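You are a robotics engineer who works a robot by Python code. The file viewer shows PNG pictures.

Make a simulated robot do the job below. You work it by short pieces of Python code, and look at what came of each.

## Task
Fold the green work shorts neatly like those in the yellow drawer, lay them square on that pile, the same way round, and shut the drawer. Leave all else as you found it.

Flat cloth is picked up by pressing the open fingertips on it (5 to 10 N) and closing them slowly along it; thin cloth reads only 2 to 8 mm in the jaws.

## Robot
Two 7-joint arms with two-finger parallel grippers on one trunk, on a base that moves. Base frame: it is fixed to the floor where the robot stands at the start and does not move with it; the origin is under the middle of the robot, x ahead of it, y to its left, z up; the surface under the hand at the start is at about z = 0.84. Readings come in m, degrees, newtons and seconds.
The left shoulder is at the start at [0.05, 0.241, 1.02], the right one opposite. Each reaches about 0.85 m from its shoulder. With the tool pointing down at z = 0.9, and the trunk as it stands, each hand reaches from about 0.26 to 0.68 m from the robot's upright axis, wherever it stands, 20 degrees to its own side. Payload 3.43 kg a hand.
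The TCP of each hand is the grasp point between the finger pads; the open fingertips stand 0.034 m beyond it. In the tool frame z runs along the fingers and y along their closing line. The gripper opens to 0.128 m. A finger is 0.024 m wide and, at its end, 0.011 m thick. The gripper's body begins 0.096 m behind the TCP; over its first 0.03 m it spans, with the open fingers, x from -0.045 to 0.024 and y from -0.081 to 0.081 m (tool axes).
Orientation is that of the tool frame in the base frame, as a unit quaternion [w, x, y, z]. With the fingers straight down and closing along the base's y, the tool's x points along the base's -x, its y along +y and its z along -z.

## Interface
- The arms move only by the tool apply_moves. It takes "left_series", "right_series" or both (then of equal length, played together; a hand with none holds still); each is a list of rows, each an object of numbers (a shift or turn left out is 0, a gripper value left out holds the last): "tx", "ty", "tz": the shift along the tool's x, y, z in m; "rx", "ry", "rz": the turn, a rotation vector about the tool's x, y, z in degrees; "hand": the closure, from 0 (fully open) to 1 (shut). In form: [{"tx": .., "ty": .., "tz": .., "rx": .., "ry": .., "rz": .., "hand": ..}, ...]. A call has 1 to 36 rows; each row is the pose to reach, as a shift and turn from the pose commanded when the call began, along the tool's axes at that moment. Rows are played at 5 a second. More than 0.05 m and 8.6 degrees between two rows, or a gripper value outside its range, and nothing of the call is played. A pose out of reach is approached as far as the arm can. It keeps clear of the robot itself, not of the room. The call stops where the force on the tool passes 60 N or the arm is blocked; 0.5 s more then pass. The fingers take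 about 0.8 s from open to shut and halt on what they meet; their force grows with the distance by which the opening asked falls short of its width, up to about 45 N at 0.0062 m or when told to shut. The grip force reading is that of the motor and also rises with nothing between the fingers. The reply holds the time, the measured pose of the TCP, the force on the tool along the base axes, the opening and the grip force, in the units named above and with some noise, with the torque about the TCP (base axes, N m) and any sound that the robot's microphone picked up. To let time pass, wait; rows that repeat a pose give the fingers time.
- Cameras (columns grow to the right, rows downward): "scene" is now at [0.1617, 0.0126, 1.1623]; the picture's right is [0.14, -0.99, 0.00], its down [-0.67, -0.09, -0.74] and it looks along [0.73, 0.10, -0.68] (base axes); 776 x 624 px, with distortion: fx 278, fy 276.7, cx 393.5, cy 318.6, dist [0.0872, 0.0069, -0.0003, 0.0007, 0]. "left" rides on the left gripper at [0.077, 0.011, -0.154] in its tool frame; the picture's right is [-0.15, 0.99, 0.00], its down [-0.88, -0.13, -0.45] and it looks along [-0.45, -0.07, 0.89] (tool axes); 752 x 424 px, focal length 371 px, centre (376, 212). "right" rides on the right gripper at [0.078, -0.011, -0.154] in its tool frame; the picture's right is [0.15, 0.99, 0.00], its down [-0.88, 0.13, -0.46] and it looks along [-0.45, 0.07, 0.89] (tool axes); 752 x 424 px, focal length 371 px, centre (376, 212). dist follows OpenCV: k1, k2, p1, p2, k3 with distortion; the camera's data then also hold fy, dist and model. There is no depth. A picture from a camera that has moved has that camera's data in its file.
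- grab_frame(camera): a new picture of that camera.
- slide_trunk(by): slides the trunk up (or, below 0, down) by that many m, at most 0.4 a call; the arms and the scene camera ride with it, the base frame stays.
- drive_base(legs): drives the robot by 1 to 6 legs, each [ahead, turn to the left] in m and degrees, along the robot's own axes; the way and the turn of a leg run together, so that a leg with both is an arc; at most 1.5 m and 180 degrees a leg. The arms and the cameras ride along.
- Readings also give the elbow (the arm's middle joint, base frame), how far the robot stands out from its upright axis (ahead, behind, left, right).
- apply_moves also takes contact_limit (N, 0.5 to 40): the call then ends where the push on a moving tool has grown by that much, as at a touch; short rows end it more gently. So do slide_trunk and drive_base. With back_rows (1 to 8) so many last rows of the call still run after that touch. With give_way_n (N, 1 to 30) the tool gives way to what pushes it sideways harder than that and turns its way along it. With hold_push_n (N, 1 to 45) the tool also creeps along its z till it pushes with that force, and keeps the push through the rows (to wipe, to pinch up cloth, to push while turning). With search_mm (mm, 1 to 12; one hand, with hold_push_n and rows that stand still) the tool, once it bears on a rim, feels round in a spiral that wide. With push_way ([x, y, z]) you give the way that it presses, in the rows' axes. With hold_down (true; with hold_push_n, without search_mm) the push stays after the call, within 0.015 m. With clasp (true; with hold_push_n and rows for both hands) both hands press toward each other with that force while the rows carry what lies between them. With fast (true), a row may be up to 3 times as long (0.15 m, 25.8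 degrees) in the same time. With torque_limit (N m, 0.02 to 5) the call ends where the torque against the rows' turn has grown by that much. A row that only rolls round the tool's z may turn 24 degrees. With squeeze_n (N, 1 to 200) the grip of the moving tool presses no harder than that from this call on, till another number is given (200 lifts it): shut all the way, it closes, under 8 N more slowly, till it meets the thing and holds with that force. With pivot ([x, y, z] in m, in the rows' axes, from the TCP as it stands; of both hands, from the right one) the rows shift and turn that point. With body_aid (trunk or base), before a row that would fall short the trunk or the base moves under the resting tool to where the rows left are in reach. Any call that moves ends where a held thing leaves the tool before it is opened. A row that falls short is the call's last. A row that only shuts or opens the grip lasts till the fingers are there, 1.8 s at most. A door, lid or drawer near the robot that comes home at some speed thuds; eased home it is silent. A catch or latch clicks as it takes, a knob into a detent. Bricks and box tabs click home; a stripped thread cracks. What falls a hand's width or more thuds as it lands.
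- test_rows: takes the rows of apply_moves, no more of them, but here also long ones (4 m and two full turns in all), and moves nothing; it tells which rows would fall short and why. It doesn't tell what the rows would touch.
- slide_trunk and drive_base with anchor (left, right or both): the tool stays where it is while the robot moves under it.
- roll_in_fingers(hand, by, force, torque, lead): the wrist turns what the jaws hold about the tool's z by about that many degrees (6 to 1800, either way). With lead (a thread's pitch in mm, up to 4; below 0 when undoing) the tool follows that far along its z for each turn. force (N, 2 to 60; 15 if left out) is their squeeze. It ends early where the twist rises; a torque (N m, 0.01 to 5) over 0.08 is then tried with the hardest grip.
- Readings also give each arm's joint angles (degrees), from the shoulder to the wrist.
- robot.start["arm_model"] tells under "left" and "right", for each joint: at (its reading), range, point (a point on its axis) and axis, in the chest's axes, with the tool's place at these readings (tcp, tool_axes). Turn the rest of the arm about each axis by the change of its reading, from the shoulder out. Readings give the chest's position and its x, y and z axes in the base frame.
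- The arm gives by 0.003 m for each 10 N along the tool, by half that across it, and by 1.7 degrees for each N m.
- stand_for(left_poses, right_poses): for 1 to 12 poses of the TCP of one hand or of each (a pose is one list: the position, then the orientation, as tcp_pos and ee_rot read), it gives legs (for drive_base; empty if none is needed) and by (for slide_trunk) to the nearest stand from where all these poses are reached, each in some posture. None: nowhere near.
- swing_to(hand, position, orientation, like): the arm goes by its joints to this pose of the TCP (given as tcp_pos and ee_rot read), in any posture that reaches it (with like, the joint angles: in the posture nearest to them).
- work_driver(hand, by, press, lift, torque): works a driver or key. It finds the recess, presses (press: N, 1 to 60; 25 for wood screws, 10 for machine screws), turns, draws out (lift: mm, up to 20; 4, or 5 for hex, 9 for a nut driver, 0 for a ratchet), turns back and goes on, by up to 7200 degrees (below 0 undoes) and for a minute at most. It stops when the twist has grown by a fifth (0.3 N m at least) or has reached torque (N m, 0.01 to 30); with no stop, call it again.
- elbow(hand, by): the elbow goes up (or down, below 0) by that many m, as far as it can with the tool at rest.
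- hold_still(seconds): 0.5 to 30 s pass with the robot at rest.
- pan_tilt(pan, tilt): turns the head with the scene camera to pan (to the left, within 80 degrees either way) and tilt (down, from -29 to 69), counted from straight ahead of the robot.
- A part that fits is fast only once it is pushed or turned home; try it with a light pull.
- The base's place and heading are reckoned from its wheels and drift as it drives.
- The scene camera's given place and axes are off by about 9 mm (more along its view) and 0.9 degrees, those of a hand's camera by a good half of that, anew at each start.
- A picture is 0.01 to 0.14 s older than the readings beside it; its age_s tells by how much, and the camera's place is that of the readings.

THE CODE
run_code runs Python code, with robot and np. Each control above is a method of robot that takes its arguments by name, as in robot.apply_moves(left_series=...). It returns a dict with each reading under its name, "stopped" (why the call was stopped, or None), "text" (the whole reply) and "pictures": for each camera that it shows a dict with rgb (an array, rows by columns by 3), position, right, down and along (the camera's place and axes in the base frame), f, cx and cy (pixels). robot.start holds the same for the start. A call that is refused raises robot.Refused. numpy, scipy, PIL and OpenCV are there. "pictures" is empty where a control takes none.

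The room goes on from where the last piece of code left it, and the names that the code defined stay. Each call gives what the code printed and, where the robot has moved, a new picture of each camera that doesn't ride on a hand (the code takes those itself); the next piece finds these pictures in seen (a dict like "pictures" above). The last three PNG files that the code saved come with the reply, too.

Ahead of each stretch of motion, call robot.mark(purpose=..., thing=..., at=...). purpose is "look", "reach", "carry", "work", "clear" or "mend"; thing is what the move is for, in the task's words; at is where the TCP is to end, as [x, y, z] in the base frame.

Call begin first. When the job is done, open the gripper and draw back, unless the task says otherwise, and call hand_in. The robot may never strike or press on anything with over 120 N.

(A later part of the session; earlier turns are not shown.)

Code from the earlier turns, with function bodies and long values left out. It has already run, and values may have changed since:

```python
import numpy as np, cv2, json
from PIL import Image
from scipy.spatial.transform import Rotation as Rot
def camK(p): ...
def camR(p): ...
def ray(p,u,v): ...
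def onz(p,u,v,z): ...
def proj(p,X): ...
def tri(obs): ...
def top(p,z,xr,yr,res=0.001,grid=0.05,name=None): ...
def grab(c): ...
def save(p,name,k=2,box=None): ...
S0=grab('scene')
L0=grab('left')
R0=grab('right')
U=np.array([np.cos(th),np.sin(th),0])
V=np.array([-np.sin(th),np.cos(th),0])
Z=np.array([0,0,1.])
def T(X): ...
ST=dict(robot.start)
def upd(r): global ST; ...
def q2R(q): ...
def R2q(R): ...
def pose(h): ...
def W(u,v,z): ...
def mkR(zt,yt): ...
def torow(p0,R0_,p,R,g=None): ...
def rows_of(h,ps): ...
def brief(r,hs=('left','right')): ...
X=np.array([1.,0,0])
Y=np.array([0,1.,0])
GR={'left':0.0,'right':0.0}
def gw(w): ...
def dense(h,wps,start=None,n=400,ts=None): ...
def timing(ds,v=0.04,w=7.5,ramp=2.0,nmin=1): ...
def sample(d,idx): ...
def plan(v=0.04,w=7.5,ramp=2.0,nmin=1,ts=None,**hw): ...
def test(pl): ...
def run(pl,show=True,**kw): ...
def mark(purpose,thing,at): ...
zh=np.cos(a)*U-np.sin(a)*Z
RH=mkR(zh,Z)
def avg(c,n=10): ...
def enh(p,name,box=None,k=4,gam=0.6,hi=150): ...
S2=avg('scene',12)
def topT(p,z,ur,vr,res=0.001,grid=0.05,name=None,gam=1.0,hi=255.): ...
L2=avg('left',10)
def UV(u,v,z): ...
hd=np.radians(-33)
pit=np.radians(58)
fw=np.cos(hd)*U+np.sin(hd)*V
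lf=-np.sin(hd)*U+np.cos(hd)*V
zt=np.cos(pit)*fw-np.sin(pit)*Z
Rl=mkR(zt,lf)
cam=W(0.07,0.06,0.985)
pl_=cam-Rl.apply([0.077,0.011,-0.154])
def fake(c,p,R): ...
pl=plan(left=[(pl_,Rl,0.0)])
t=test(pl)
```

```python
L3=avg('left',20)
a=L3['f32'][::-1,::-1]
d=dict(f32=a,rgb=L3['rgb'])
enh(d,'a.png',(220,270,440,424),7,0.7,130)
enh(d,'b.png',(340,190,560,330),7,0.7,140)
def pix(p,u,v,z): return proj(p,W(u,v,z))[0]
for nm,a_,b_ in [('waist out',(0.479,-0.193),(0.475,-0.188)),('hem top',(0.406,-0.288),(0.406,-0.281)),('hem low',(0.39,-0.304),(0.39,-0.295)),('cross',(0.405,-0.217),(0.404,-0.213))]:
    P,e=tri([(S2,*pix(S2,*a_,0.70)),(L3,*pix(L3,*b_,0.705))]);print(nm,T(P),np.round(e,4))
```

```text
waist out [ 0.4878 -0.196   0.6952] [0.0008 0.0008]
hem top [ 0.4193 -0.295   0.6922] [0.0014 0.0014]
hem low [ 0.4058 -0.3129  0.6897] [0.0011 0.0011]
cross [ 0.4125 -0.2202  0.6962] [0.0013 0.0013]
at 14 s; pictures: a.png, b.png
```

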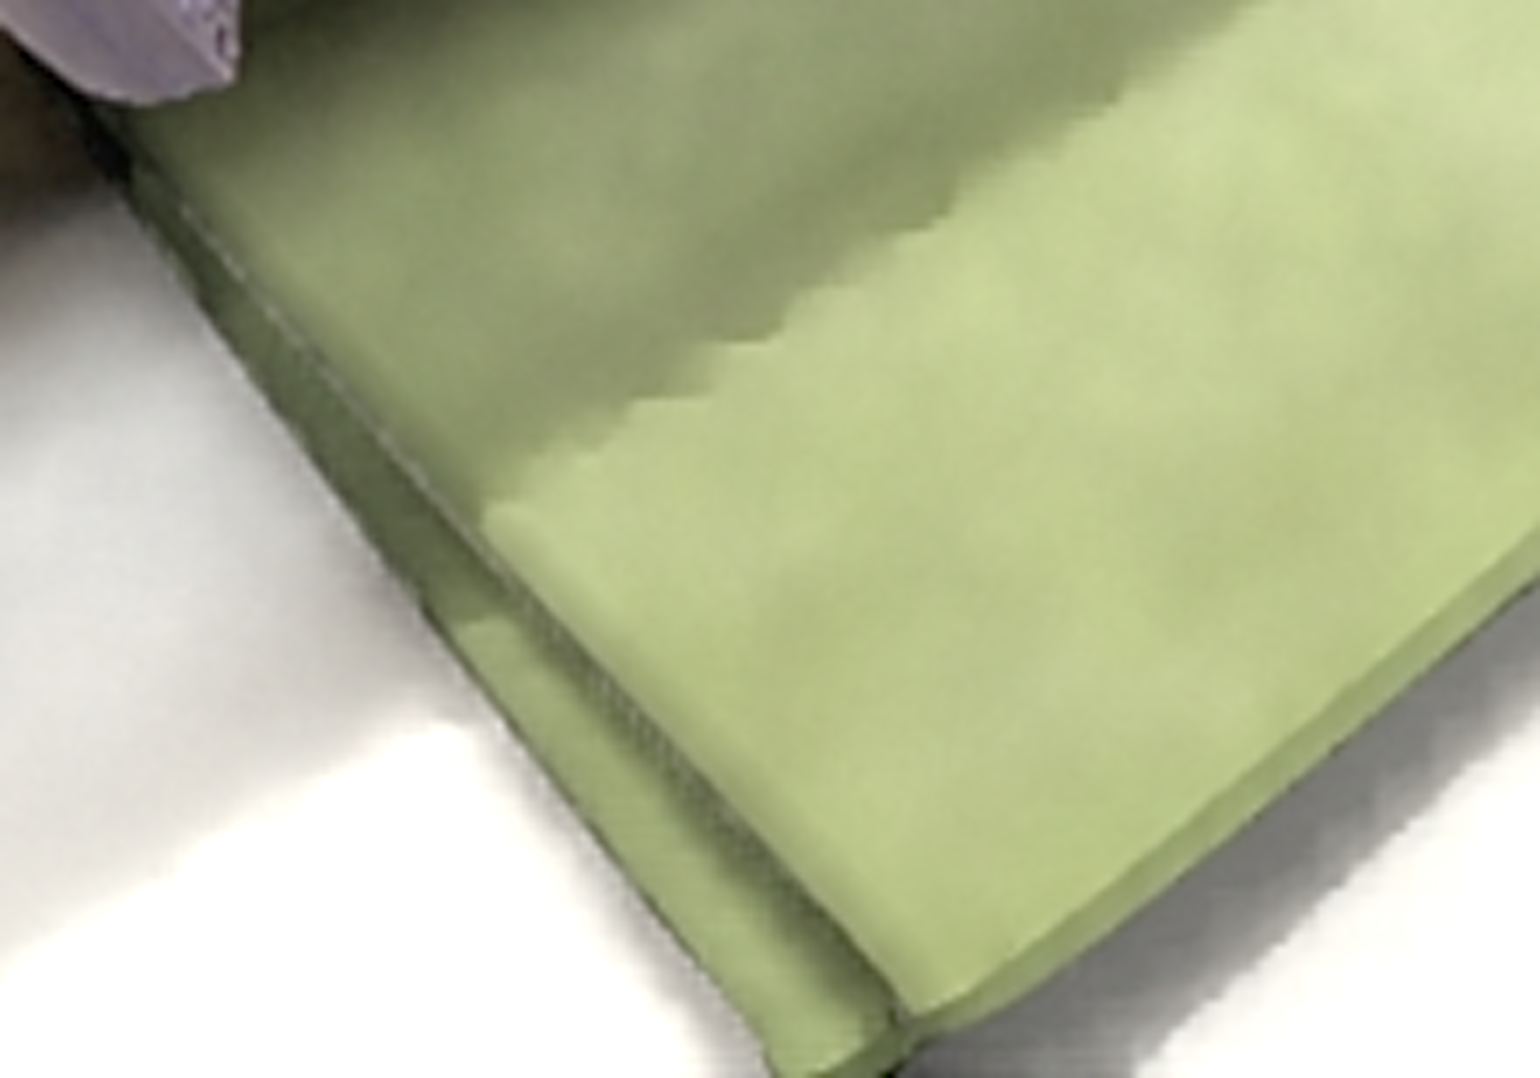

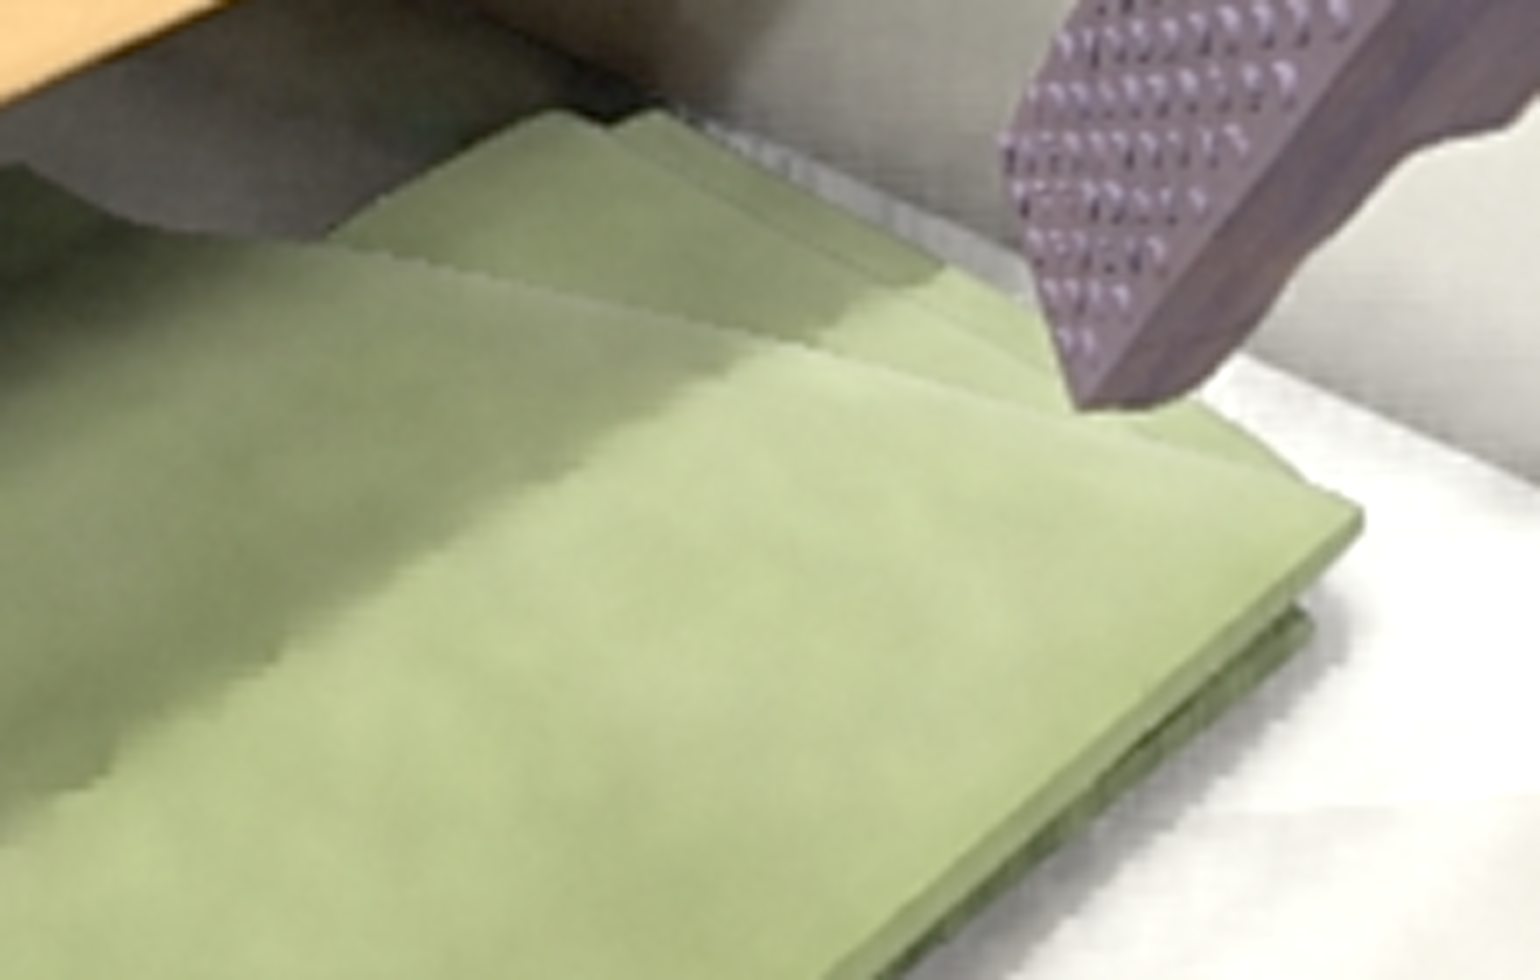

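```python
import time
def rz(d): return Rot.from_rotvec(np.radians(d)*Z)
def rax(ax,d): return Rot.from_rotvec(np.radians(d)*np.array(ax,float))
def emu(st):
    # st=(Ur,Vr,heading in table frame,dz): maps a world pose as seen from that stand to the present stand
    bx,by,bh=ST['robot x, y, heading']; o=W(st[0],st[1],0); Rr=rz(bh-(11.8+st[2]))
    return lambda p,R:(Rr.apply(p-o)+np.array([bx,by,-st[3]]),Rr*R)
def fromst(st,a,l,z):
    return W(st[0],st[1],z)+rz(11.8+st[2]).apply([a,l,0])
RD=mkR(-Z,V)
ca=3.8; A=rz(ca).apply(U); B=rz(ca).apply(V); C0=W(0.608,-0.044,0)
def SH(a,b,z): return C0+a*A+b*B+z*Z
ZT=0.84
def foldpath(phis,b0=0,b1=35,e1=20,e2=35,aw=0.255,ah=-0.15,dw=0.18,dh=0.295,yawL=0):
    Ls=[];Rs=[]
    for ph in phis:
        f=ph/180; c,s=np.cos(np.radians(ph)),np.sin(np.radians(ph))
        RL=rax(A,e1*f)*rax(B,-(b0+(b1-b0)*f))*rz(ca+yawL)*RD; RR=rax(A,e2*f)*rz(ca)*RD
        tl=SH(aw,dw*c,ZT+0.005+0.75*dw*s); tr=SH(ah,dh*c,ZT+0.005+0.75*dh*s)
        Ls.append((tl-RL.apply([0,0,0.034]),RL)); Rs.append((tr-RR.apply([0,0,0.034]),RR))
    return Ls,Rs
def trial(st,Ls,Rs,pre=True):
    e=emu(st)
    Rn=rz(st[2])*RD
    l=[(fromst(st,0.45,0.35,1.0+st[3]),Rn)]+[(Ls[0][0]+0.08*Z,Ls[0][1])]*2+Ls
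    r_=[(fromst(st,0.42,-0.15,1.0+st[3]),Rn)]*2+[(Rs[0][0]+0.06*Z,Rs[0][1])]+Rs
    return robot.test_rows(left_series=rows_of('left',[e(*x) for x in l]),right_series=rows_of('right',[e(*x) for x in r_]))['text']
Ls,Rs=foldpath([0,30,60,90,120,150,180],b0=15,b1=35,e1=0)
print([T(x[0]) for x in Ls][::3],[T(x[0]) for x in Rs][::3], Rs[-1][1].apply([0,0,1])@V)
for st in [(0.15,0.10,-20,0.1),(0.15,0.10,-10,0.1),(0.15,0.0,0,0.1)]:
    t0=time.time(); print(st,trial(st,Ls,Rs),round(time.time()-t0,1))
```

```text
[array([0.8417, 0.1519, 0.8778]), array([ 0.8481, -0.0281,  1.0108]), array([ 0.8549, -0.208 ,  0.8729])] [array([0.4388, 0.2404, 0.879 ]), array([ 0.459 , -0.0641,  1.0987]), array([ 0.4792, -0.3678,  0.8729])] 0.5723154103687953
(0.15, 0.1, -20, 0.1) left hand would fall short: row 8, 9, 10 (row 8: the arm is stretched; short by 0.047 m and 2.0 degrees; no clear posture reaches the last pose from here; it does with the base 0.2 m ahead and 0.0 to the left; with body_aid the robot looks for a place from which the rows are in reach)
right hand would fall short: row 3, 4, 5, 10 (row 3: the arm would meet the robot's body; short by 0.114 m and 6.0 degrees; another posture of the arm reaches the last pose; with body_aid the robot looks for a place from which the rows are in reach) 1.1
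(0.15, 0.1, -10, 0.1) left hand would fall short: row 7, 8, 9, 10 (row 7: the arm is stretched; short by 0.043 m and 2.0 degrees; no clear posture reaches the last pose from here; with body_aid the robot looks for a place from which the rows are in reach)
right hand would fall short: row 3, 4, 5, 10 (row 3: the arm would meet the robot's body; short by 0.065 m and 3.0 degrees; another posture of the arm reaches the last pose; with body_aid the robot looks for a place from which the rows are in reach) 1.2
(0.15, 0.0, 0, 0.1) left hand would fall short: row 4, 5, 7, 8, 9, 10 (row 4: the arm would meet the other arm; short by 0.01 m and 0.0 degrees; no clear posture reaches the last pose from here; with body_aid the robot looks for a place from which the rows are in reach)
right hand would fall short: row 3, 4, 5, 10 (row 3: the arm would meet the robot's body; short by 0.115 m and 1.0 degrees; another posture of the arm reaches the last pose; with body_aid the robot looks for a place from which the rows are in reach) 1.2
at 14 s; pictures: scene
```

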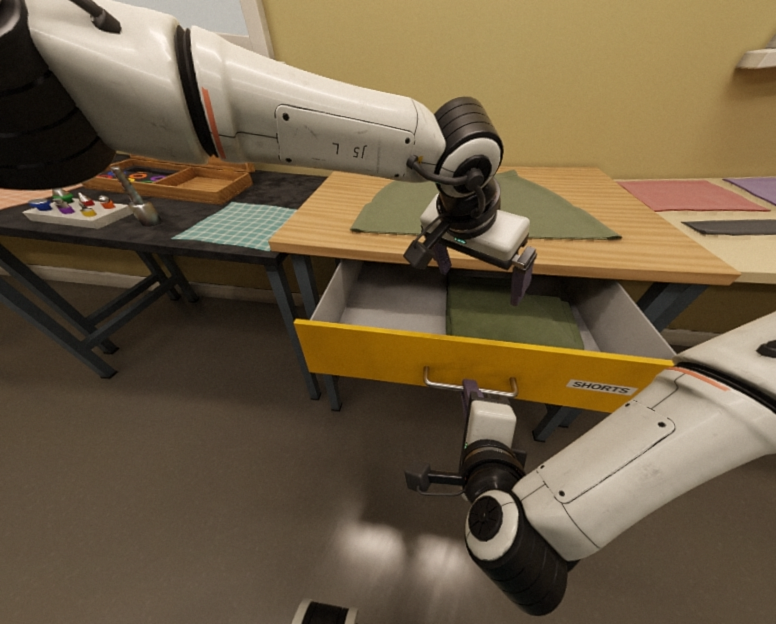

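```python
import re
bx,by,bh=ST['robot x, y, heading']
def RB(a,l,z): return np.array([bx,by,z])+rz(bh).apply([a,l,0])
def probe(az,z,h='left'):
    d=rz(bh+az).apply(X); tz=rz(bh+az).apply(Y)
    R=mkR(-d*np.sin(np.radians(50))-Z*np.cos(np.radians(50)),-tz if True else tz)
    R=mkR(-d*np.sin(np.radians(50))-Z*np.cos(np.radians(50)),tz)
    rs=np.arange(0.30,0.04,-0.01)
    ps=[(RB(0,0,z)+d*r_-R.apply([0,0,0.034]),R,1.0) for r_ in rs]
    t=robot.test_rows(left_series=rows_of('left',ps))['text']
    m=re.search(r'row (\d+)[^(]*\(row \d+: ([^;]*); short by ([\d.]+)',t)
    return (round(rs[int(m.group(1))-1],2),m.group(2),m.group(3)) if m else t
for z in (0.74,0.82):
    for az in (0,20,40,60,90): print(z,az,probe(az,z))
```

```text
0.74 0 (np.float64(0.22), 'the arm would meet the other arm', '0.012')
0.74 20 (np.float64(0.15), "the arm would meet the robot's body", '0.008')
0.74 40 (np.float64(0.19), "the arm would meet the robot's body", '0.008')
0.74 60 (np.float64(0.2), 'joint 4 at its end (1 is at the shoulder)', '0.011')
0.74 90 (np.float64(0.3), 'joint 4 at its end (1 is at the shoulder)', '0.358')
0.82 0 (np.float64(0.3), 'the arm would meet the other arm', '0.008')
0.82 20 (np.float64(0.17), "the arm would meet the robot's body", '0.012')
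0.82 40 (np.float64(0.14), 'joint 4 at its end (1 is at the shoulder)', '0.011')
0.82 60 (np.float64(0.23), 'joint 4 at its end (1 is at the shoulder)', '0.007')
0.82 90 (np.float64(0.3), 'joint 4 at its end (1 is at the shoulder)', '0.342')
at 14 s; pictures: scene
```

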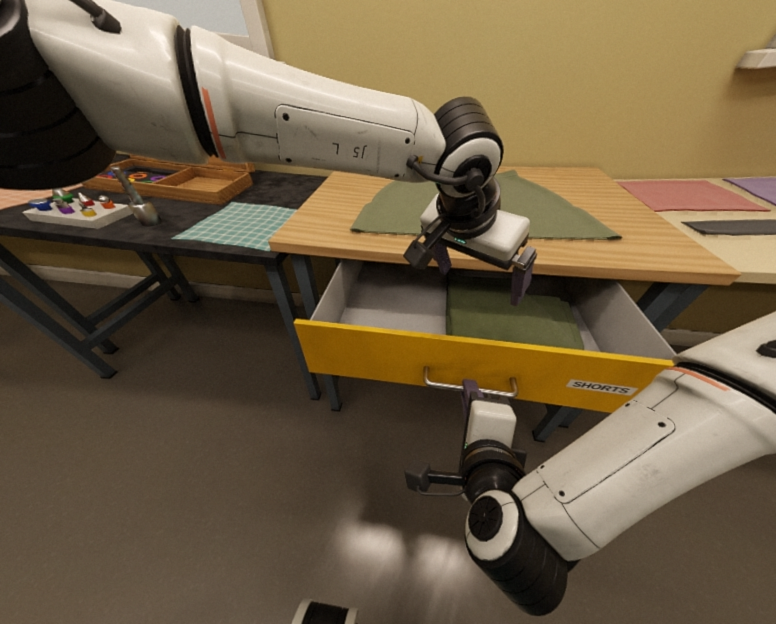

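```python
gshut=W(0.3078,-0.0398,0.7357)
lp=RB(0.42,0.38,1.02)
pl=plan(v=0.032,ramp=4.5,right=[(gshut,RH,1.0)],left=[(lp,rz(bh-11.8)*RD,0.0)])
t=test(pl);print(t)
if 'every row' in t:
    mark('work','yellow drawer',gshut)
    r=run(pl); print(r['text'][-300:])
    R2=grab('right'); save(R2,'r.png',1.5)
```

```text
every row is in reach
rows 21
t 19.0 stopped None base [-0.3984, -0.0406, 12.1] chest z 1.0203
  right T [ 0.306  -0.04    0.7357] F [0.1, -2.8, 4.9] w 0.0117 gf 44.8 q [93.5, 9.7, -131.0, 76.2, -156.7, 50.7, 27.2] el [-0.0383 -0.2372  1.026 ]
  left T [0.0195 0.4245 1.0205] F [1.1, -0.5, 0.3] w 0.128 gf 0.1 q [142.7, 59.4, -118.2, 89.7, -64.7, 108.5, -152.1] el [-0.2376  0.54    1.152 ]
left joints allow a turn about the tool's z of: [20.0, -330.0]  |right joints allow a turn about the tool's z of: [160.0, -210.0]  |heard: click
trunk travel left (down, up): [-0.191, 0.21]
robot x, y, heading: [-0.3984, -0.0406, 12.1]
stands out: [0.74, 0.28, 0.57, 0.35]
chest position: [-0.3984, -0.0421, 1.0203]
chest axes: [[0.978, 0.2084, 0.0006], [-0.2084, 0.978, 0.0003], [-0.0006, -0.0004, 1.0]]
head pan, tilt: [7.9, 42.6]
heard: click
at 19 s; pictures: scene, r.png
```

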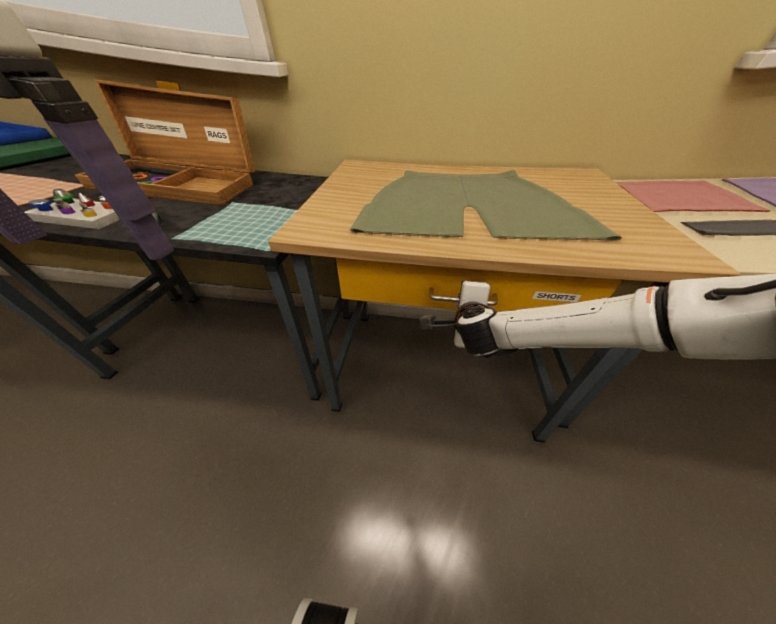

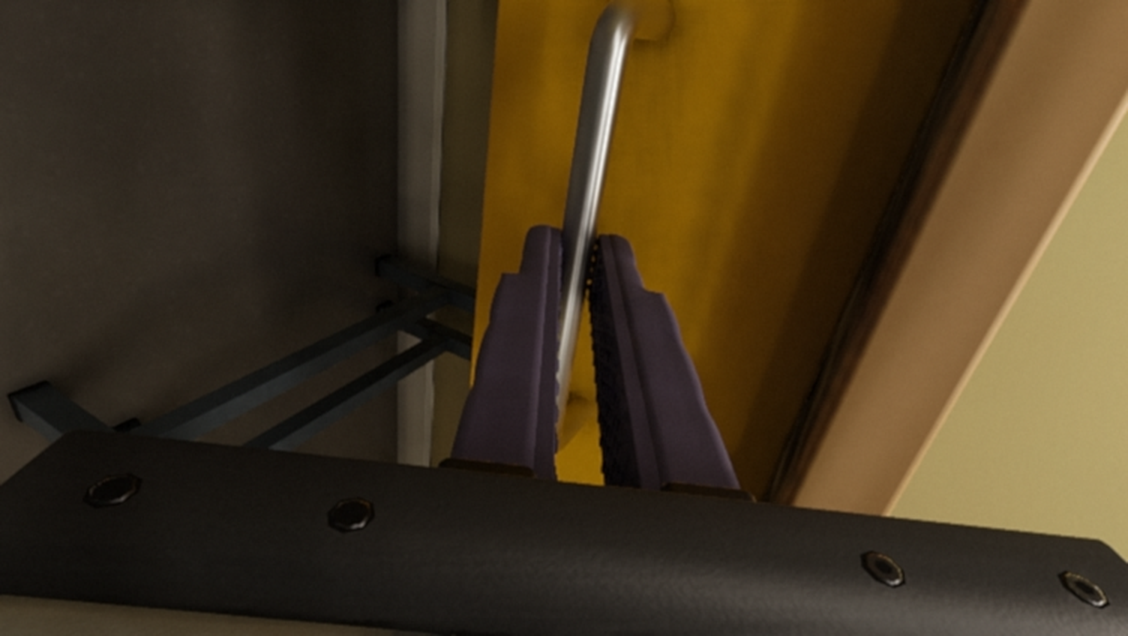

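```python
p,_=pose('right')
rp=RB(0.45,0.05,0.98); Rr=rz(bh-11.8-10)*RD
pl=plan(v=0.042,right=[(p-0.06*zh,RH,gw(0.045)),(rp,Rr,gw(0.07))])
pl['right']=[(p,RH,gw(0.04))]+[(a_,b_,min(c_,gw(0.04))) for a_,b_,c_ in pl['right']]
t=test(pl);print(t, [T(x[0]) for x in pl['right'][:8]])
if 'every row' in t:
    mark('clear','yellow drawer handle',rp)
    r=run(pl)
    for z in (0.70,0.76,0.82):
        print(z,[(az,probe(az,z)) for az in (10,25,40)])
```

```text
every row is in reach [array([ 0.306 , -0.04  ,  0.7357]), array([ 0.2969, -0.0403,  0.7403]), array([ 0.2697, -0.0412,  0.7539]), array([ 0.24  , -0.0373,  0.7734]), array([ 0.2156, -0.032 ,  0.7913]), array([ 0.1917, -0.0264,  0.8091]), array([ 0.1687, -0.0204,  0.8266]), array([ 0.1468, -0.0139,  0.8438])]
rows 18
t 23.6 stopped None base [-0.3984, -0.0406, 12.1] chest z 1.0195
  right T [0.0524 0.0937 0.9814] F [1.2, 0.0, 0.9] w 0.0707 gf 0.0 q [125.1, -1.8, -104.2, 65.6, -51.4, 91.9, -106.9] el [-0.0919 -0.1708  1.193 ]
right joints allow a turn about the tool's z of: [210.0, -70.0]
0.7 [(10, (np.float64(0.12), "the arm would meet the robot's body", '0.009')), (25, (np.float64(0.15), "the arm would meet the robot's body", '0.01')), (40, (np.float64(0.19), "the arm would meet the robot's body", '0.011'))]
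0.76 [(10, (np.float64(0.3), 'the arm would meet the other arm', '0.073')), (25, (np.float64(0.18), "the arm would meet the robot's body", '0.006')), (40, (np.float64(0.13), "the arm would meet the robot's body", '0.011'))]
0.82 [(10, (np.float64(0.3), 'the arm would meet the other arm', '0.072')), (25, (np.float64(0.18), "the arm would meet the robot's body", '0.009')), (40, (np.float64(0.14), 'joint 4 at its end (1 is at the shoulder)', '0.011'))]
at 24 s; pictures: scene
```

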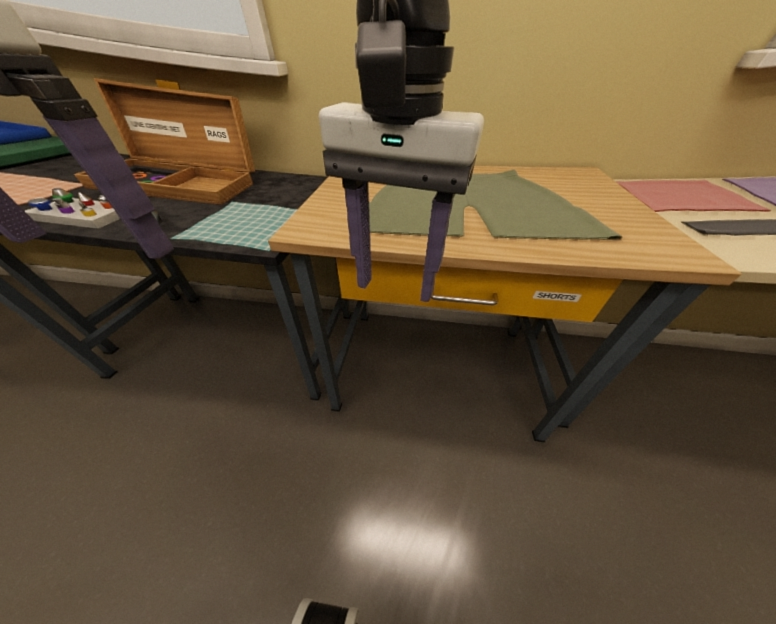

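```python
def tipP(tip,R): return (tip-R.apply([0,0,0.034]),R)
def ori(yaw=0,fwd=0,out=0,base=None):
    # fwd: fingers lean toward +U ; out: fingers lean toward +V
    return rz(yaw)*rax(U,out)*rax(V,-fwd)*RD
def trial2(st,hold,outh,b0,b1,eL,eR):
    e=emu(st); Rn=rz(st[2])*RD
    Hh=tipP(W(*hold),ori(0,0,outh))
    W0=W(0.855,0.165,0.842)
    l=[(fromst(st,0.45,0.38,1.02+st[3]),Rn),tipP(W0+0.08*Z,ori(-10,b0)),tipP(W0,ori(-10,b0)),tipP(W(0.86,0.10,0.95),ori(-5,b0+5)),tipP(W(0.865,-0.02,1.0),ori(3,(b0+b1)/2,eL/2)),tipP(W(0.875,-0.14,0.95),ori(10,b1,eL)),tipP(W(0.88,-0.205,0.855),ori(15,b1,eL))]
    r_=[Hh]*3+[tipP(W(0.5,0.03,1.09),ori(0,0,outh)),tipP(W(0.46,-0.06,1.12),ori(3,0,outh)),tipP(W(0.47,-0.26,1.03),ori(7,0,eR)),tipP(W(0.475,-0.355,0.855),ori(7,0,eR))]
    return robot.test_rows(left_series=rows_of('left',[e(*x) for x in l]),right_series=rows_of('right',[e(*x) for x in r_]))['text']
def short(t): return ' || '.join(re.sub(r'; (no clear|another|it does|with body).*','',l) for l in t.split('\n'))
for st in [(0.12,0.0,-25,0.05),(0.12,0.0,-35,0.05),(0.12,0.0,-45,0.05),(0.12,-0.05,-35,0.05),(0.12,-0.05,-25,0.05),(0.12,-0.05,-35,0.0),(0.12,-0.1,-25,0.0)]:
    print(st,short(trial2(st,(0.55,0.06,1.03),40,0,35,0,35)))
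```

```text
(0.12, 0.0, -25, 0.05) left hand would fall short: row 7 (row 7: joint 4 at its end (1 is at the shoulder); short by 0.061 m and 3.0 degrees
(0.12, 0.0, -35, 0.05) right hand would fall short: row 1, 2, 3, 7 (row 1: the arm would meet the robot's body; short by 0.019 m and 4.0 degrees
(0.12, 0.0, -45, 0.05) right hand would fall short: row 1, 2, 3, 4, 5, 7 (row 1: the arm would meet the robot's body; short by 0.123 m and 25.0 degrees
(0.12, -0.05, -35, 0.05) right hand would fall short: row 1, 2, 3, 4 (row 1: the arm would meet the robot's body; short by 0.083 m and 15.0 degrees
(0.12, -0.05, -25, 0.05) left hand would fall short: row 2, 3 (row 2: joint 7 at its end (1 is at the shoulder); short by 0.017 m and 1.0 degrees
(0.12, -0.05, -35, 0.0) right hand would fall short: row 1, 2, 3, 4 (row 1: the arm would meet the robot's body; short by 0.108 m and 20.0 degrees
(0.12, -0.1, -25, 0.0) left hand would fall short: row 2, 3, 4 (row 2: joint 7 at its end (1 is at the shoulder); short by 0.059 m and 4.0 degrees || right hand would fall short: row 1, 2, 3, 4 (row 1: the arm would meet the robot's body; short by 0.072 m and 12.0 degrees
at 24 s; pictures: scene
```

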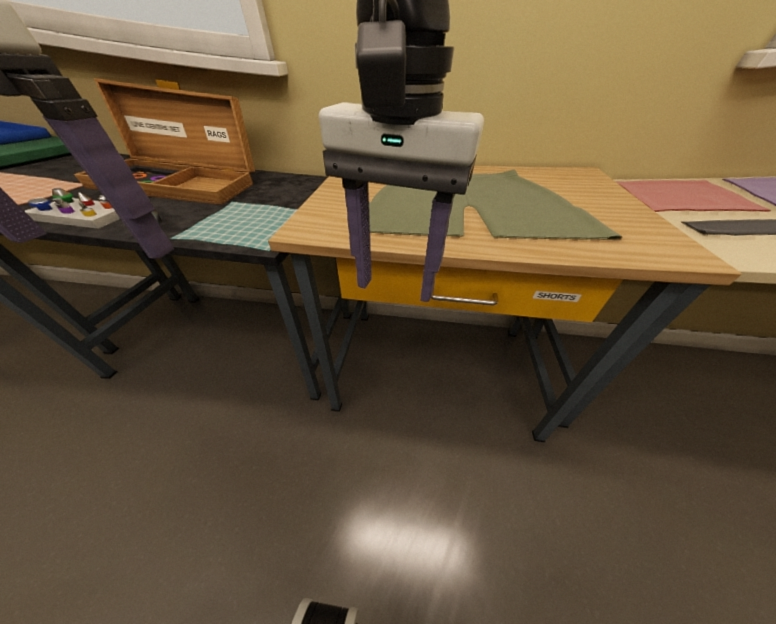

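```python
for st,args in [((0.12,-0.04,-27,0.05),((0.56,0.05,1.03),40,12,32,0,30)),
                ((0.12,-0.04,-27,0.0),((0.56,0.05,1.03),40,12,32,0,30)),
                ((0.12,-0.02,-30,0.05),((0.56,0.05,1.03),40,12,32,0,30)),
                ((0.13,-0.04,-27,0.05),((0.56,0.05,1.03),30,12,30,10,30)),
                ((0.13,-0.04,-27,0.10),((0.56,0.05,1.03),30,0,30,0,30)),
                ((0.13,-0.06,-25,0.05),((0.56,0.05,1.03),40,12,30,10,30)),
                ((0.13,-0.08,-22,0.05),((0.56,0.05,1.03),40,15,30,10,30))]:
    print(st,args,short(trial2(st,*args)))
for st in [(0.05,-0.03,20,0.0),(0.05,-0.03,20,0.05),(0.06,-0.05,22,0.05),(0.06,-0.04,15,0.05)]:
    e=emu(st)
    r_=[tipP(W(0.435,0.235,0.92),ori()),tipP(W(0.435,0.235,0.84),ori()),tipP(W(0.46,0.19,0.95),ori(0,0,15)),tipP(W(0.56,0.05,1.03),ori(0,0,40))]
    print(st,short(robot.test_rows(right_series=rows_of('right',[e(*x) for x in r_]))['text']))
```

```text
(0.12, -0.04, -27, 0.05) ((0.56, 0.05, 1.03), 40, 12, 32, 0, 30) every row is in reach
(0.12, -0.04, -27, 0.0) ((0.56, 0.05, 1.03), 40, 12, 32, 0, 30) left hand would fall short: row 7 (row 7: the arm is stretched; short by 0.007 m and 0.0 degrees; the last pose is in reach with the trunk moved by 0.05 m
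(0.12, -0.02, -30, 0.05) ((0.56, 0.05, 1.03), 40, 12, 32, 0, 30) every row is in reach
(0.13, -0.04, -27, 0.05) ((0.56, 0.05, 1.03), 30, 12, 30, 10, 30) left hand would fall short: row 7 (row 7: joint 4 at its end (1 is at the shoulder); short by 0.068 m and 3.0 degrees || right hand would fall short: row 1, 2, 3, 4 (row 1: the arm would meet the robot's body; short by 0.032 m and 6.0 degrees
(0.13, -0.04, -27, 0.1) ((0.56, 0.05, 1.03), 30, 0, 30, 0, 30) right hand would fall short: row 1, 2, 3 (row 1: the arm would meet the robot's body; short by 0.009 m and 2.0 degrees
(0.13, -0.06, -25, 0.05) ((0.56, 0.05, 1.03), 40, 12, 30, 10, 30) left hand would fall short: row 7 (row 7: the arm is stretched; short by 0.058 m and 2.0 degrees
(0.13, -0.08, -22, 0.05) ((0.56, 0.05, 1.03), 40, 15, 30, 10, 30) left hand would fall short: row 7 (row 7: joint 4 at its end (1 is at the shoulder); short by 0.059 m and 2.0 degrees
(0.05, -0.03, 20, 0.0) every row is in reach
(0.05, -0.03, 20, 0.05) every row is in reach
(0.06, -0.05, 22, 0.05) every row is in reach
(0.06, -0.04, 15, 0.05) right hand would fall short: row 1, 2 (row 1: the arm would meet the robot's body; short by 0.048 m and 2.0 degrees
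at 24 s; pictures: scene
```

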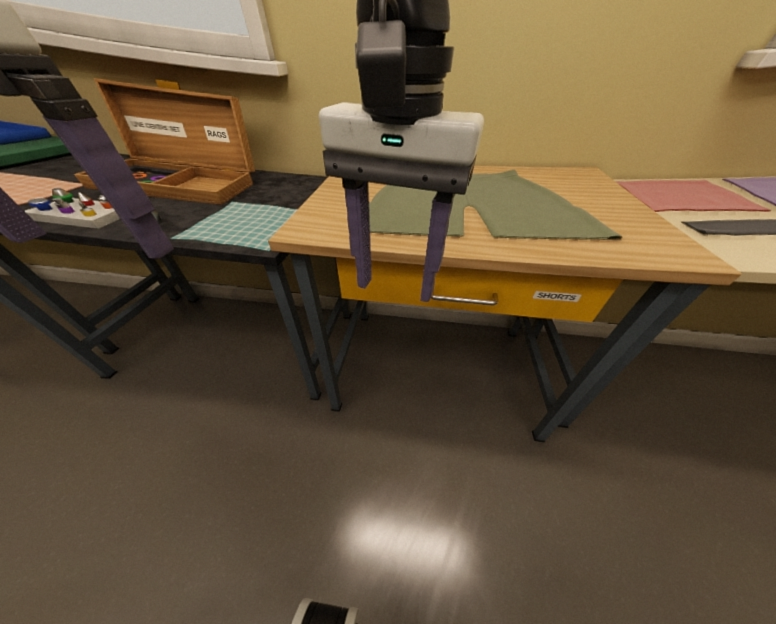

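```python
from scipy.optimize import least_squares
def stand():
    bx,by,bh=ST['robot x, y, heading']; t=T([bx,by,0]); return np.array([t[0],t[1],bh-11.8])
def arc(s,leg):
    d,a=leg; h=np.radians(s[2]); ar=np.radians(a)
    c=d*(np.sinc(ar/2/np.pi)); return np.array([s[0]+c*np.cos(h+ar/2),s[1]+c*np.sin(h+ar/2),s[2]+a])
def two(goal,sg=1):
    s=stand()
    f=lambda x:(arc(arc(s,(x[0],x[1])),(x[0],x[2]))-goal)*[1,1,0.01]
    x=least_squares(f,[0.2*sg,0,0]).x; return [[float(x[0]),float(x[1])],[float(x[0]),float(x[2])]]
legs=two(np.array([0.05,-0.02,21])); print(legs)
mark('reach','green work shorts',W(0.435,0.235,0.875))
r=upd(robot.slide_trunk(by=0.10))
r=upd(robot.drive_base(legs=legs)); brief(r); print(stand())
S3=avg('scene',4); R3=avg('right',4); save(R3,'r.png',1.6)
topT(S3,0.846,(0.3,1.05),(-0.5,0.45),0.0008,name='c.png')
topT(R3,0.846,(0.3,0.8),(-0.2,0.45),0.0006,name='b.png')
```

```text
[[0.23146729949650055, -26.52159943752185], [0.23146729949650055, 47.22159943752043]]
t 29.4 stopped None base [0.0593, -0.0132, 32.1] chest z 1.1207
  left T [0.3208 0.477  1.1209] F [0.4, 0.9, -0.4] w 0.128 gf 0.1 q [142.6, 59.3, -118.0, 89.6, -64.7, 108.6, -152.1] el [0.0396 0.4974 1.253 ]
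  right T [0.4636 0.1769 1.0812] F [1.6, -1.1, 1.8] w 0.0707 gf 0.1 q [125.2, -1.4, -104.4, 66.3, -51.4, 91.2, -106.8] el [ 0.4189 -0.1222  1.295 ]
[ 0.0553 -0.025  20.3   ]
at 29 s; pictures: scene, r.png, c.png, b.png
```

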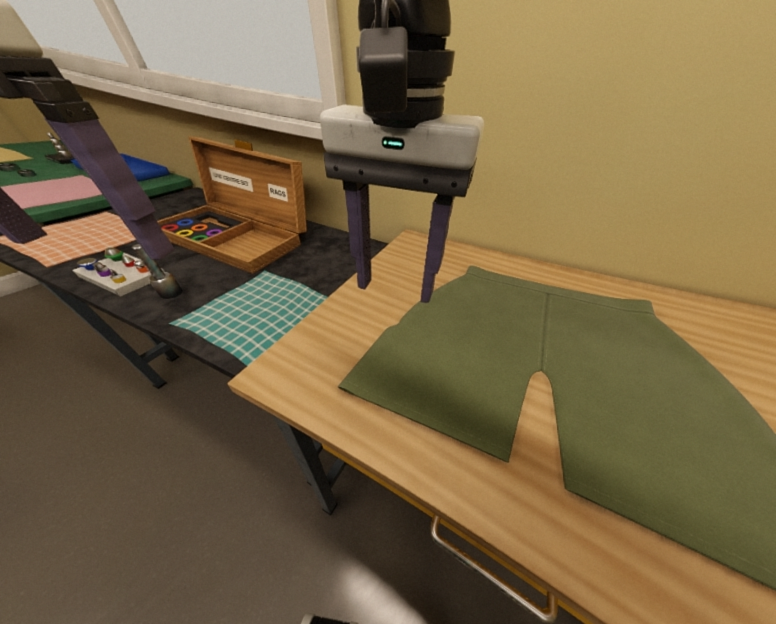

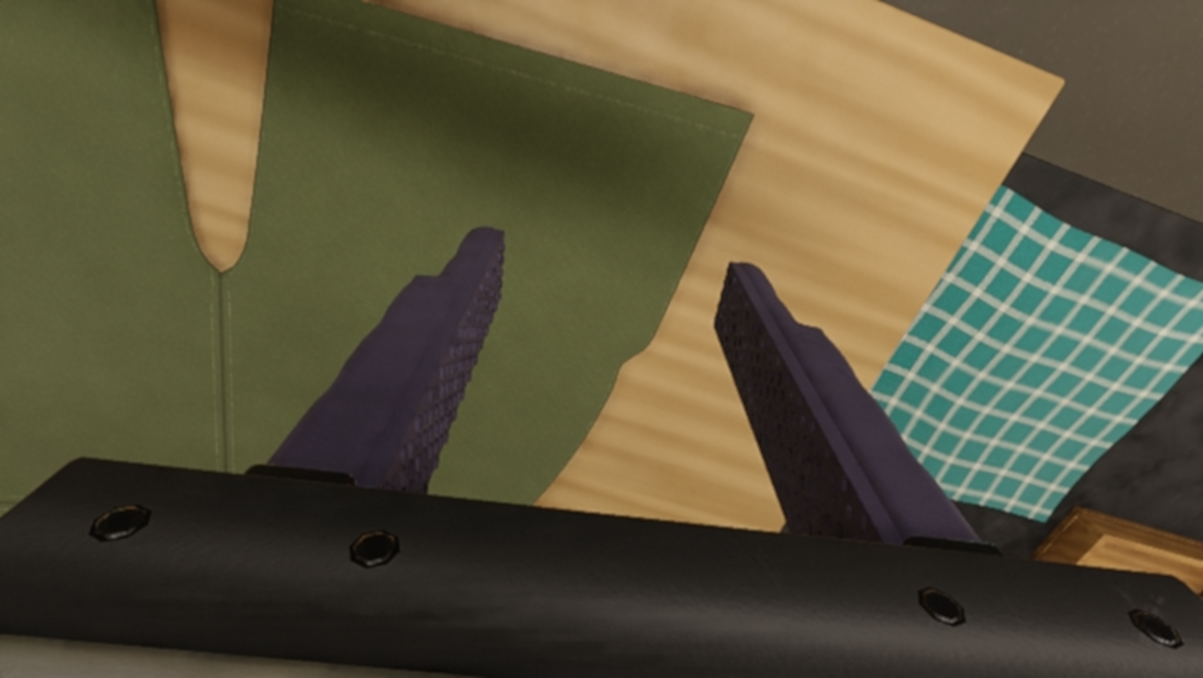

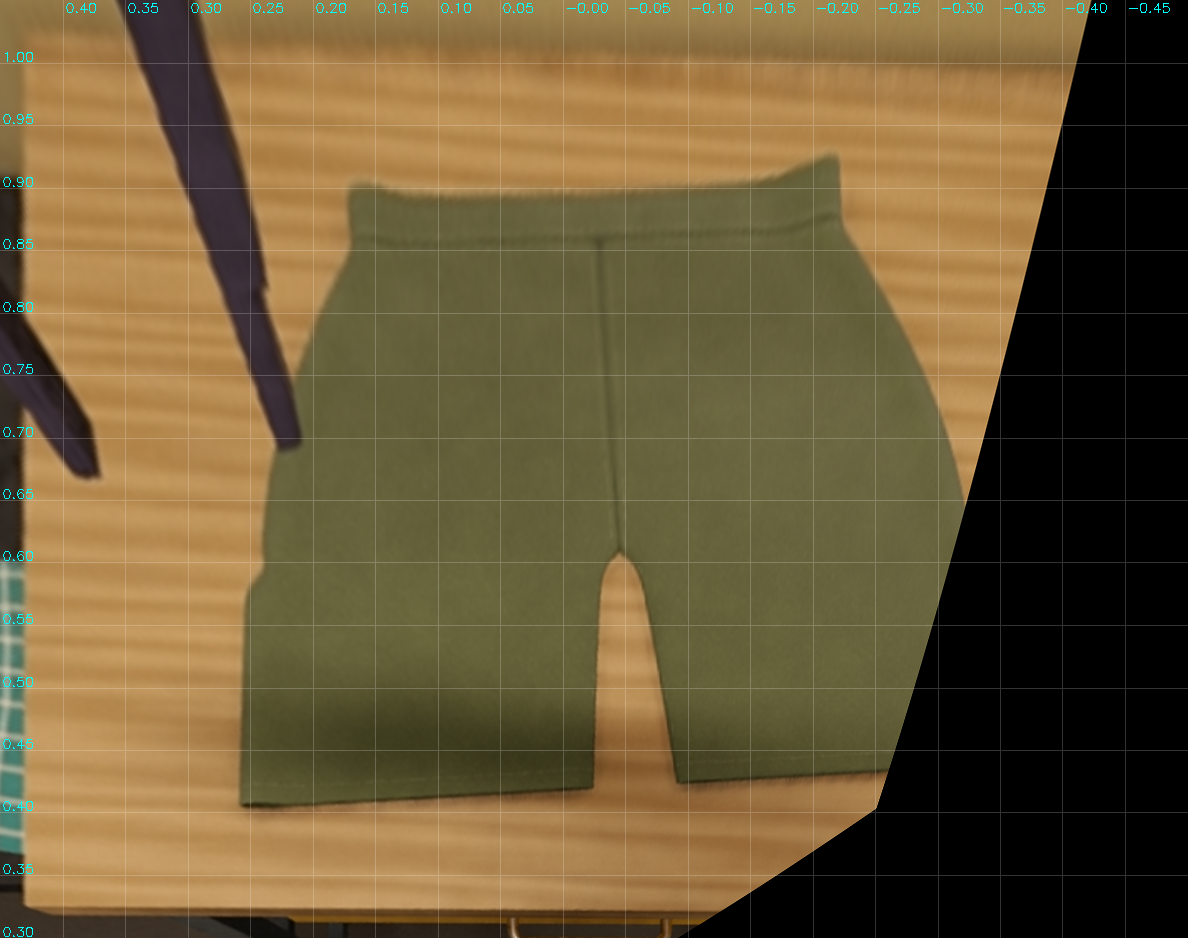

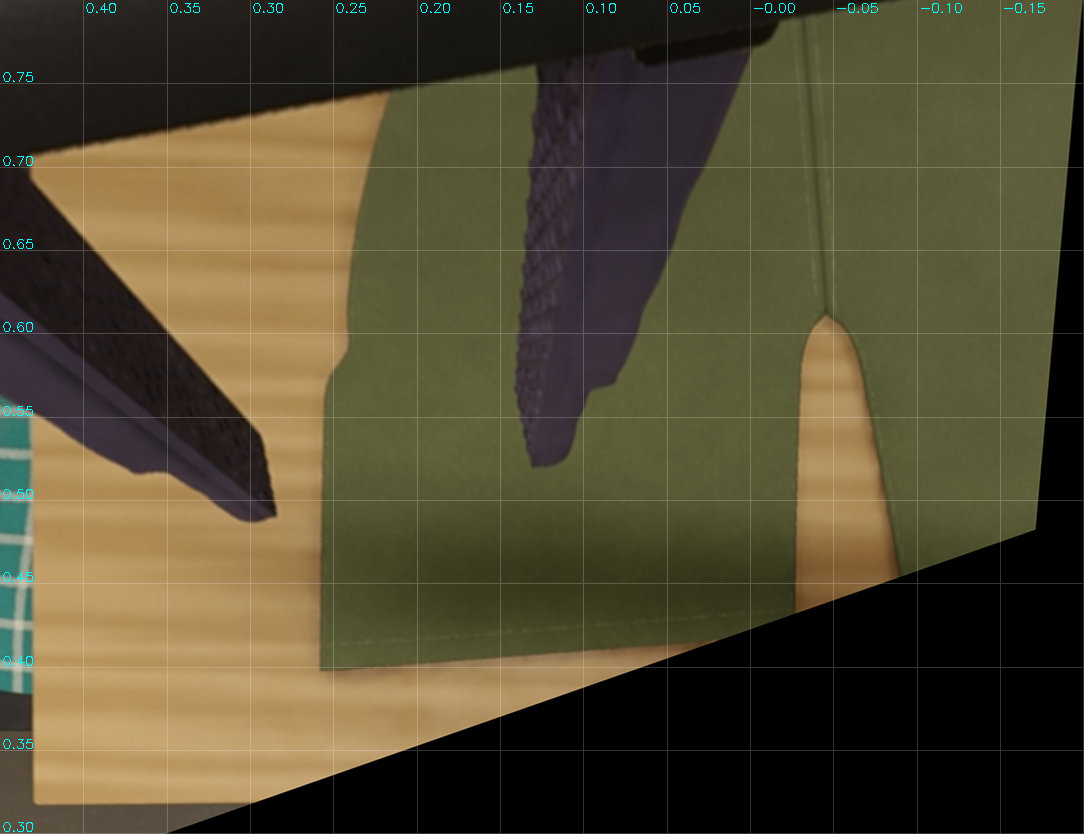

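```python
tipH=W(0.432,0.2285,0.842)
pl=plan(right=[tipP(W(0.436,0.224,0.93),ori())+(gw(0.05),),tipP(tipH+0.02*Z,ori())+(gw(0.045),)])
t=test(pl);print(t)
if 'every row' in t:
    mark('reach','green work shorts, left hem corner',tipH+0.034*Z)
    r=run(pl); R4=avg('right',3); save(R4,'r.png',2); S4=grab('scene'); save(S4,'s.png',6,(290,310,450,440))
```

```text
every row is in reach
rows 7
t 31.2 stopped None base [0.0596, -0.0131, 32.1] chest z 1.121
  right T [0.4319 0.2287 0.896 ] F [0.1, -0.3, 1.3] w 0.0451 gf 0.1 q [110.6, -12.5, -115.5, 69.2, -59.1, 71.6, -87.9] el [ 0.4251 -0.0582  1.218 ]
right joints allow a turn about the tool's z of: [70.0, -90.0]
at 31 s; pictures: scene, r.png, s.png
```

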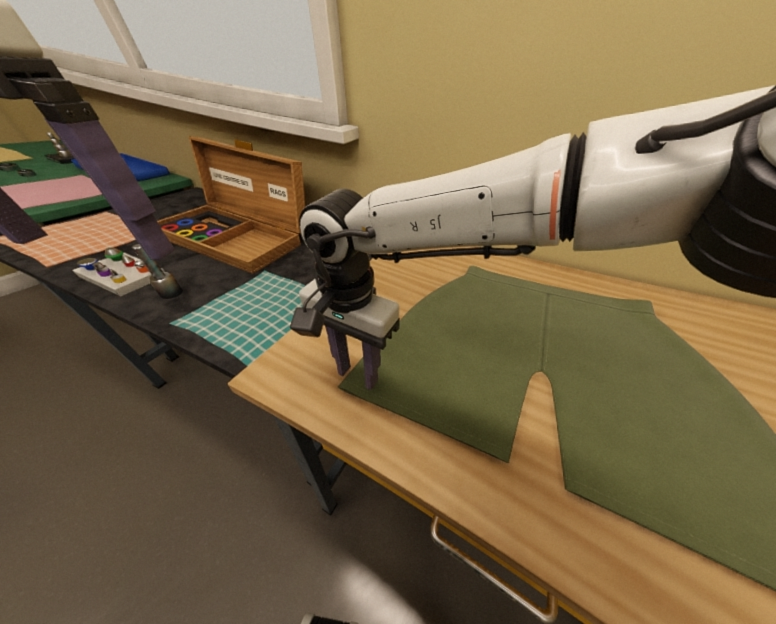

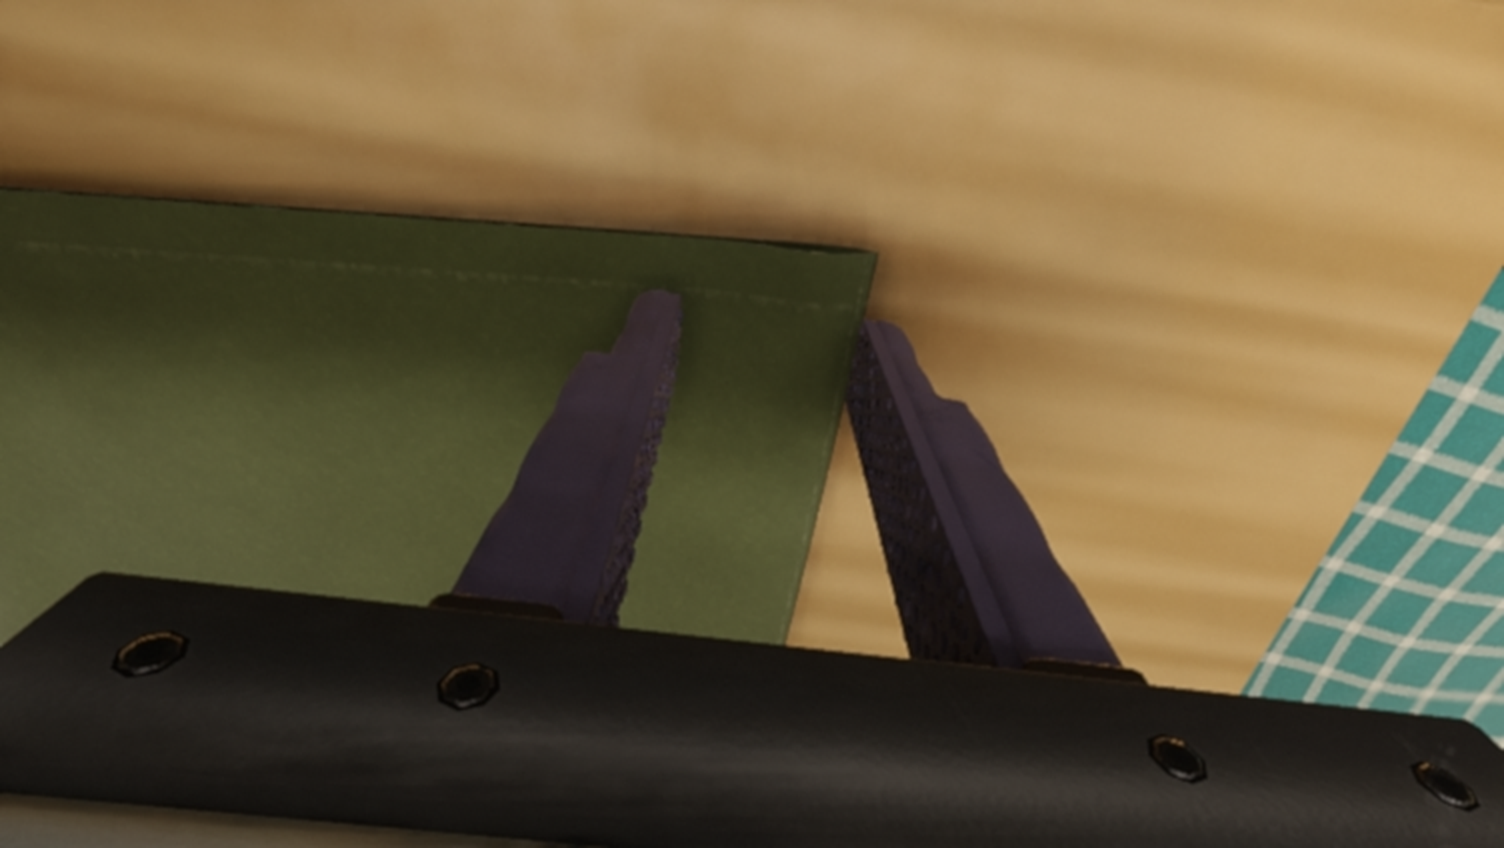

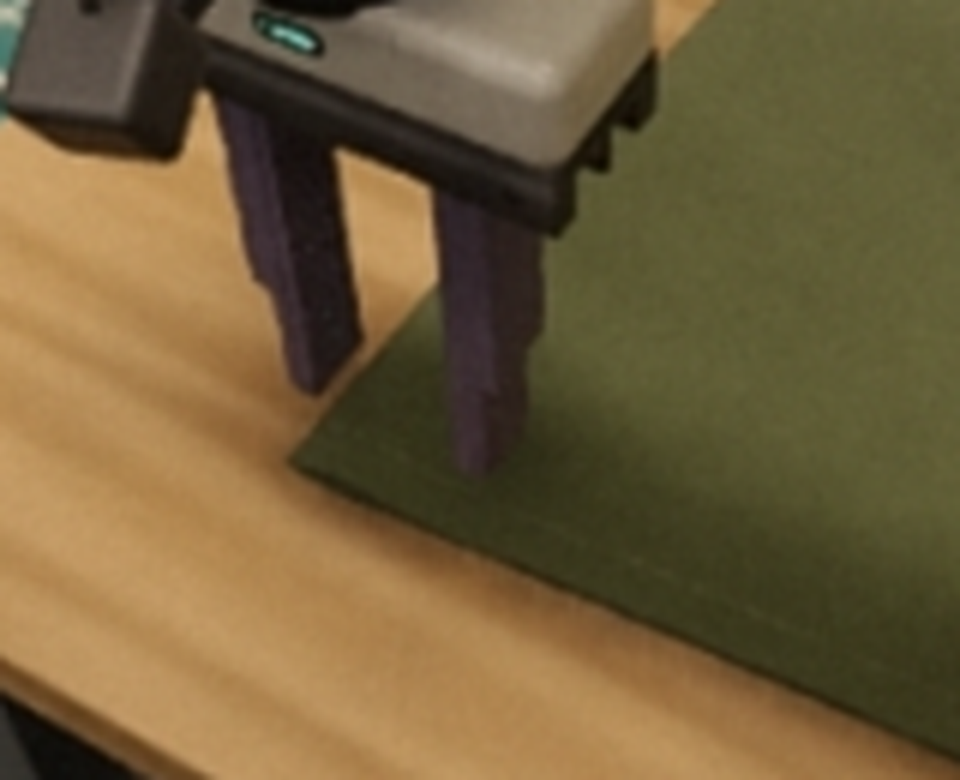

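```python
def press(hands,shift=None,n=4,f=7,**kw):
    ser={}
    for h in hands:
        p,R=pose(h); d=np.zeros(3) if shift is None else shift[h]
        ser[h+'_series']=[torow(p,R,p+d*min(1,(i+1)/2),R,GR[h]) for i in range(n)]
    r=upd(robot.apply_moves(**ser,hold_push_n=f,**kw)); brief(r,hands); return r
def pinch(hands,n=8,f=7,shift=None,**kw):
    ser={}
    for h in hands:
        p,R=pose(h); d=np.zeros(3) if shift is None else shift[h]
        ser[h+'_series']=[torow(p,R,p+d*min(1,(i+1)/n),R,GR[h]+(1-GR[h])*min(1,(i+1)/n)) for i in range(n+1)]
        GR[h]=1.0
    r=upd(robot.apply_moves(**ser,hold_push_n=f,**kw)); brief(r,hands); return r
mark('work','green work shorts, left hem corner',tipH+0.034*Z)
r=press(['right'],{'right':-0.004*V-0.008*Z},n=6)
R4=grab('right'); save(R4,'r.png',3,(250,60,550,320))
```

```text
t 32.7 stopped None base [0.0596, -0.0131, 32.1] chest z 1.121
  right T [0.4324 0.2249 0.8833] F [1.4, 0.7, 1.5] w 0.0451 gf 0.1 q [109.6, -12.0, -116.4, 70.4, -60.0, 70.1, -87.4] el [ 0.4278 -0.0598  1.2131]
right joints allow a turn about the tool's z of: [80.0, -90.0]
at 33 s; pictures: scene, r.png
```

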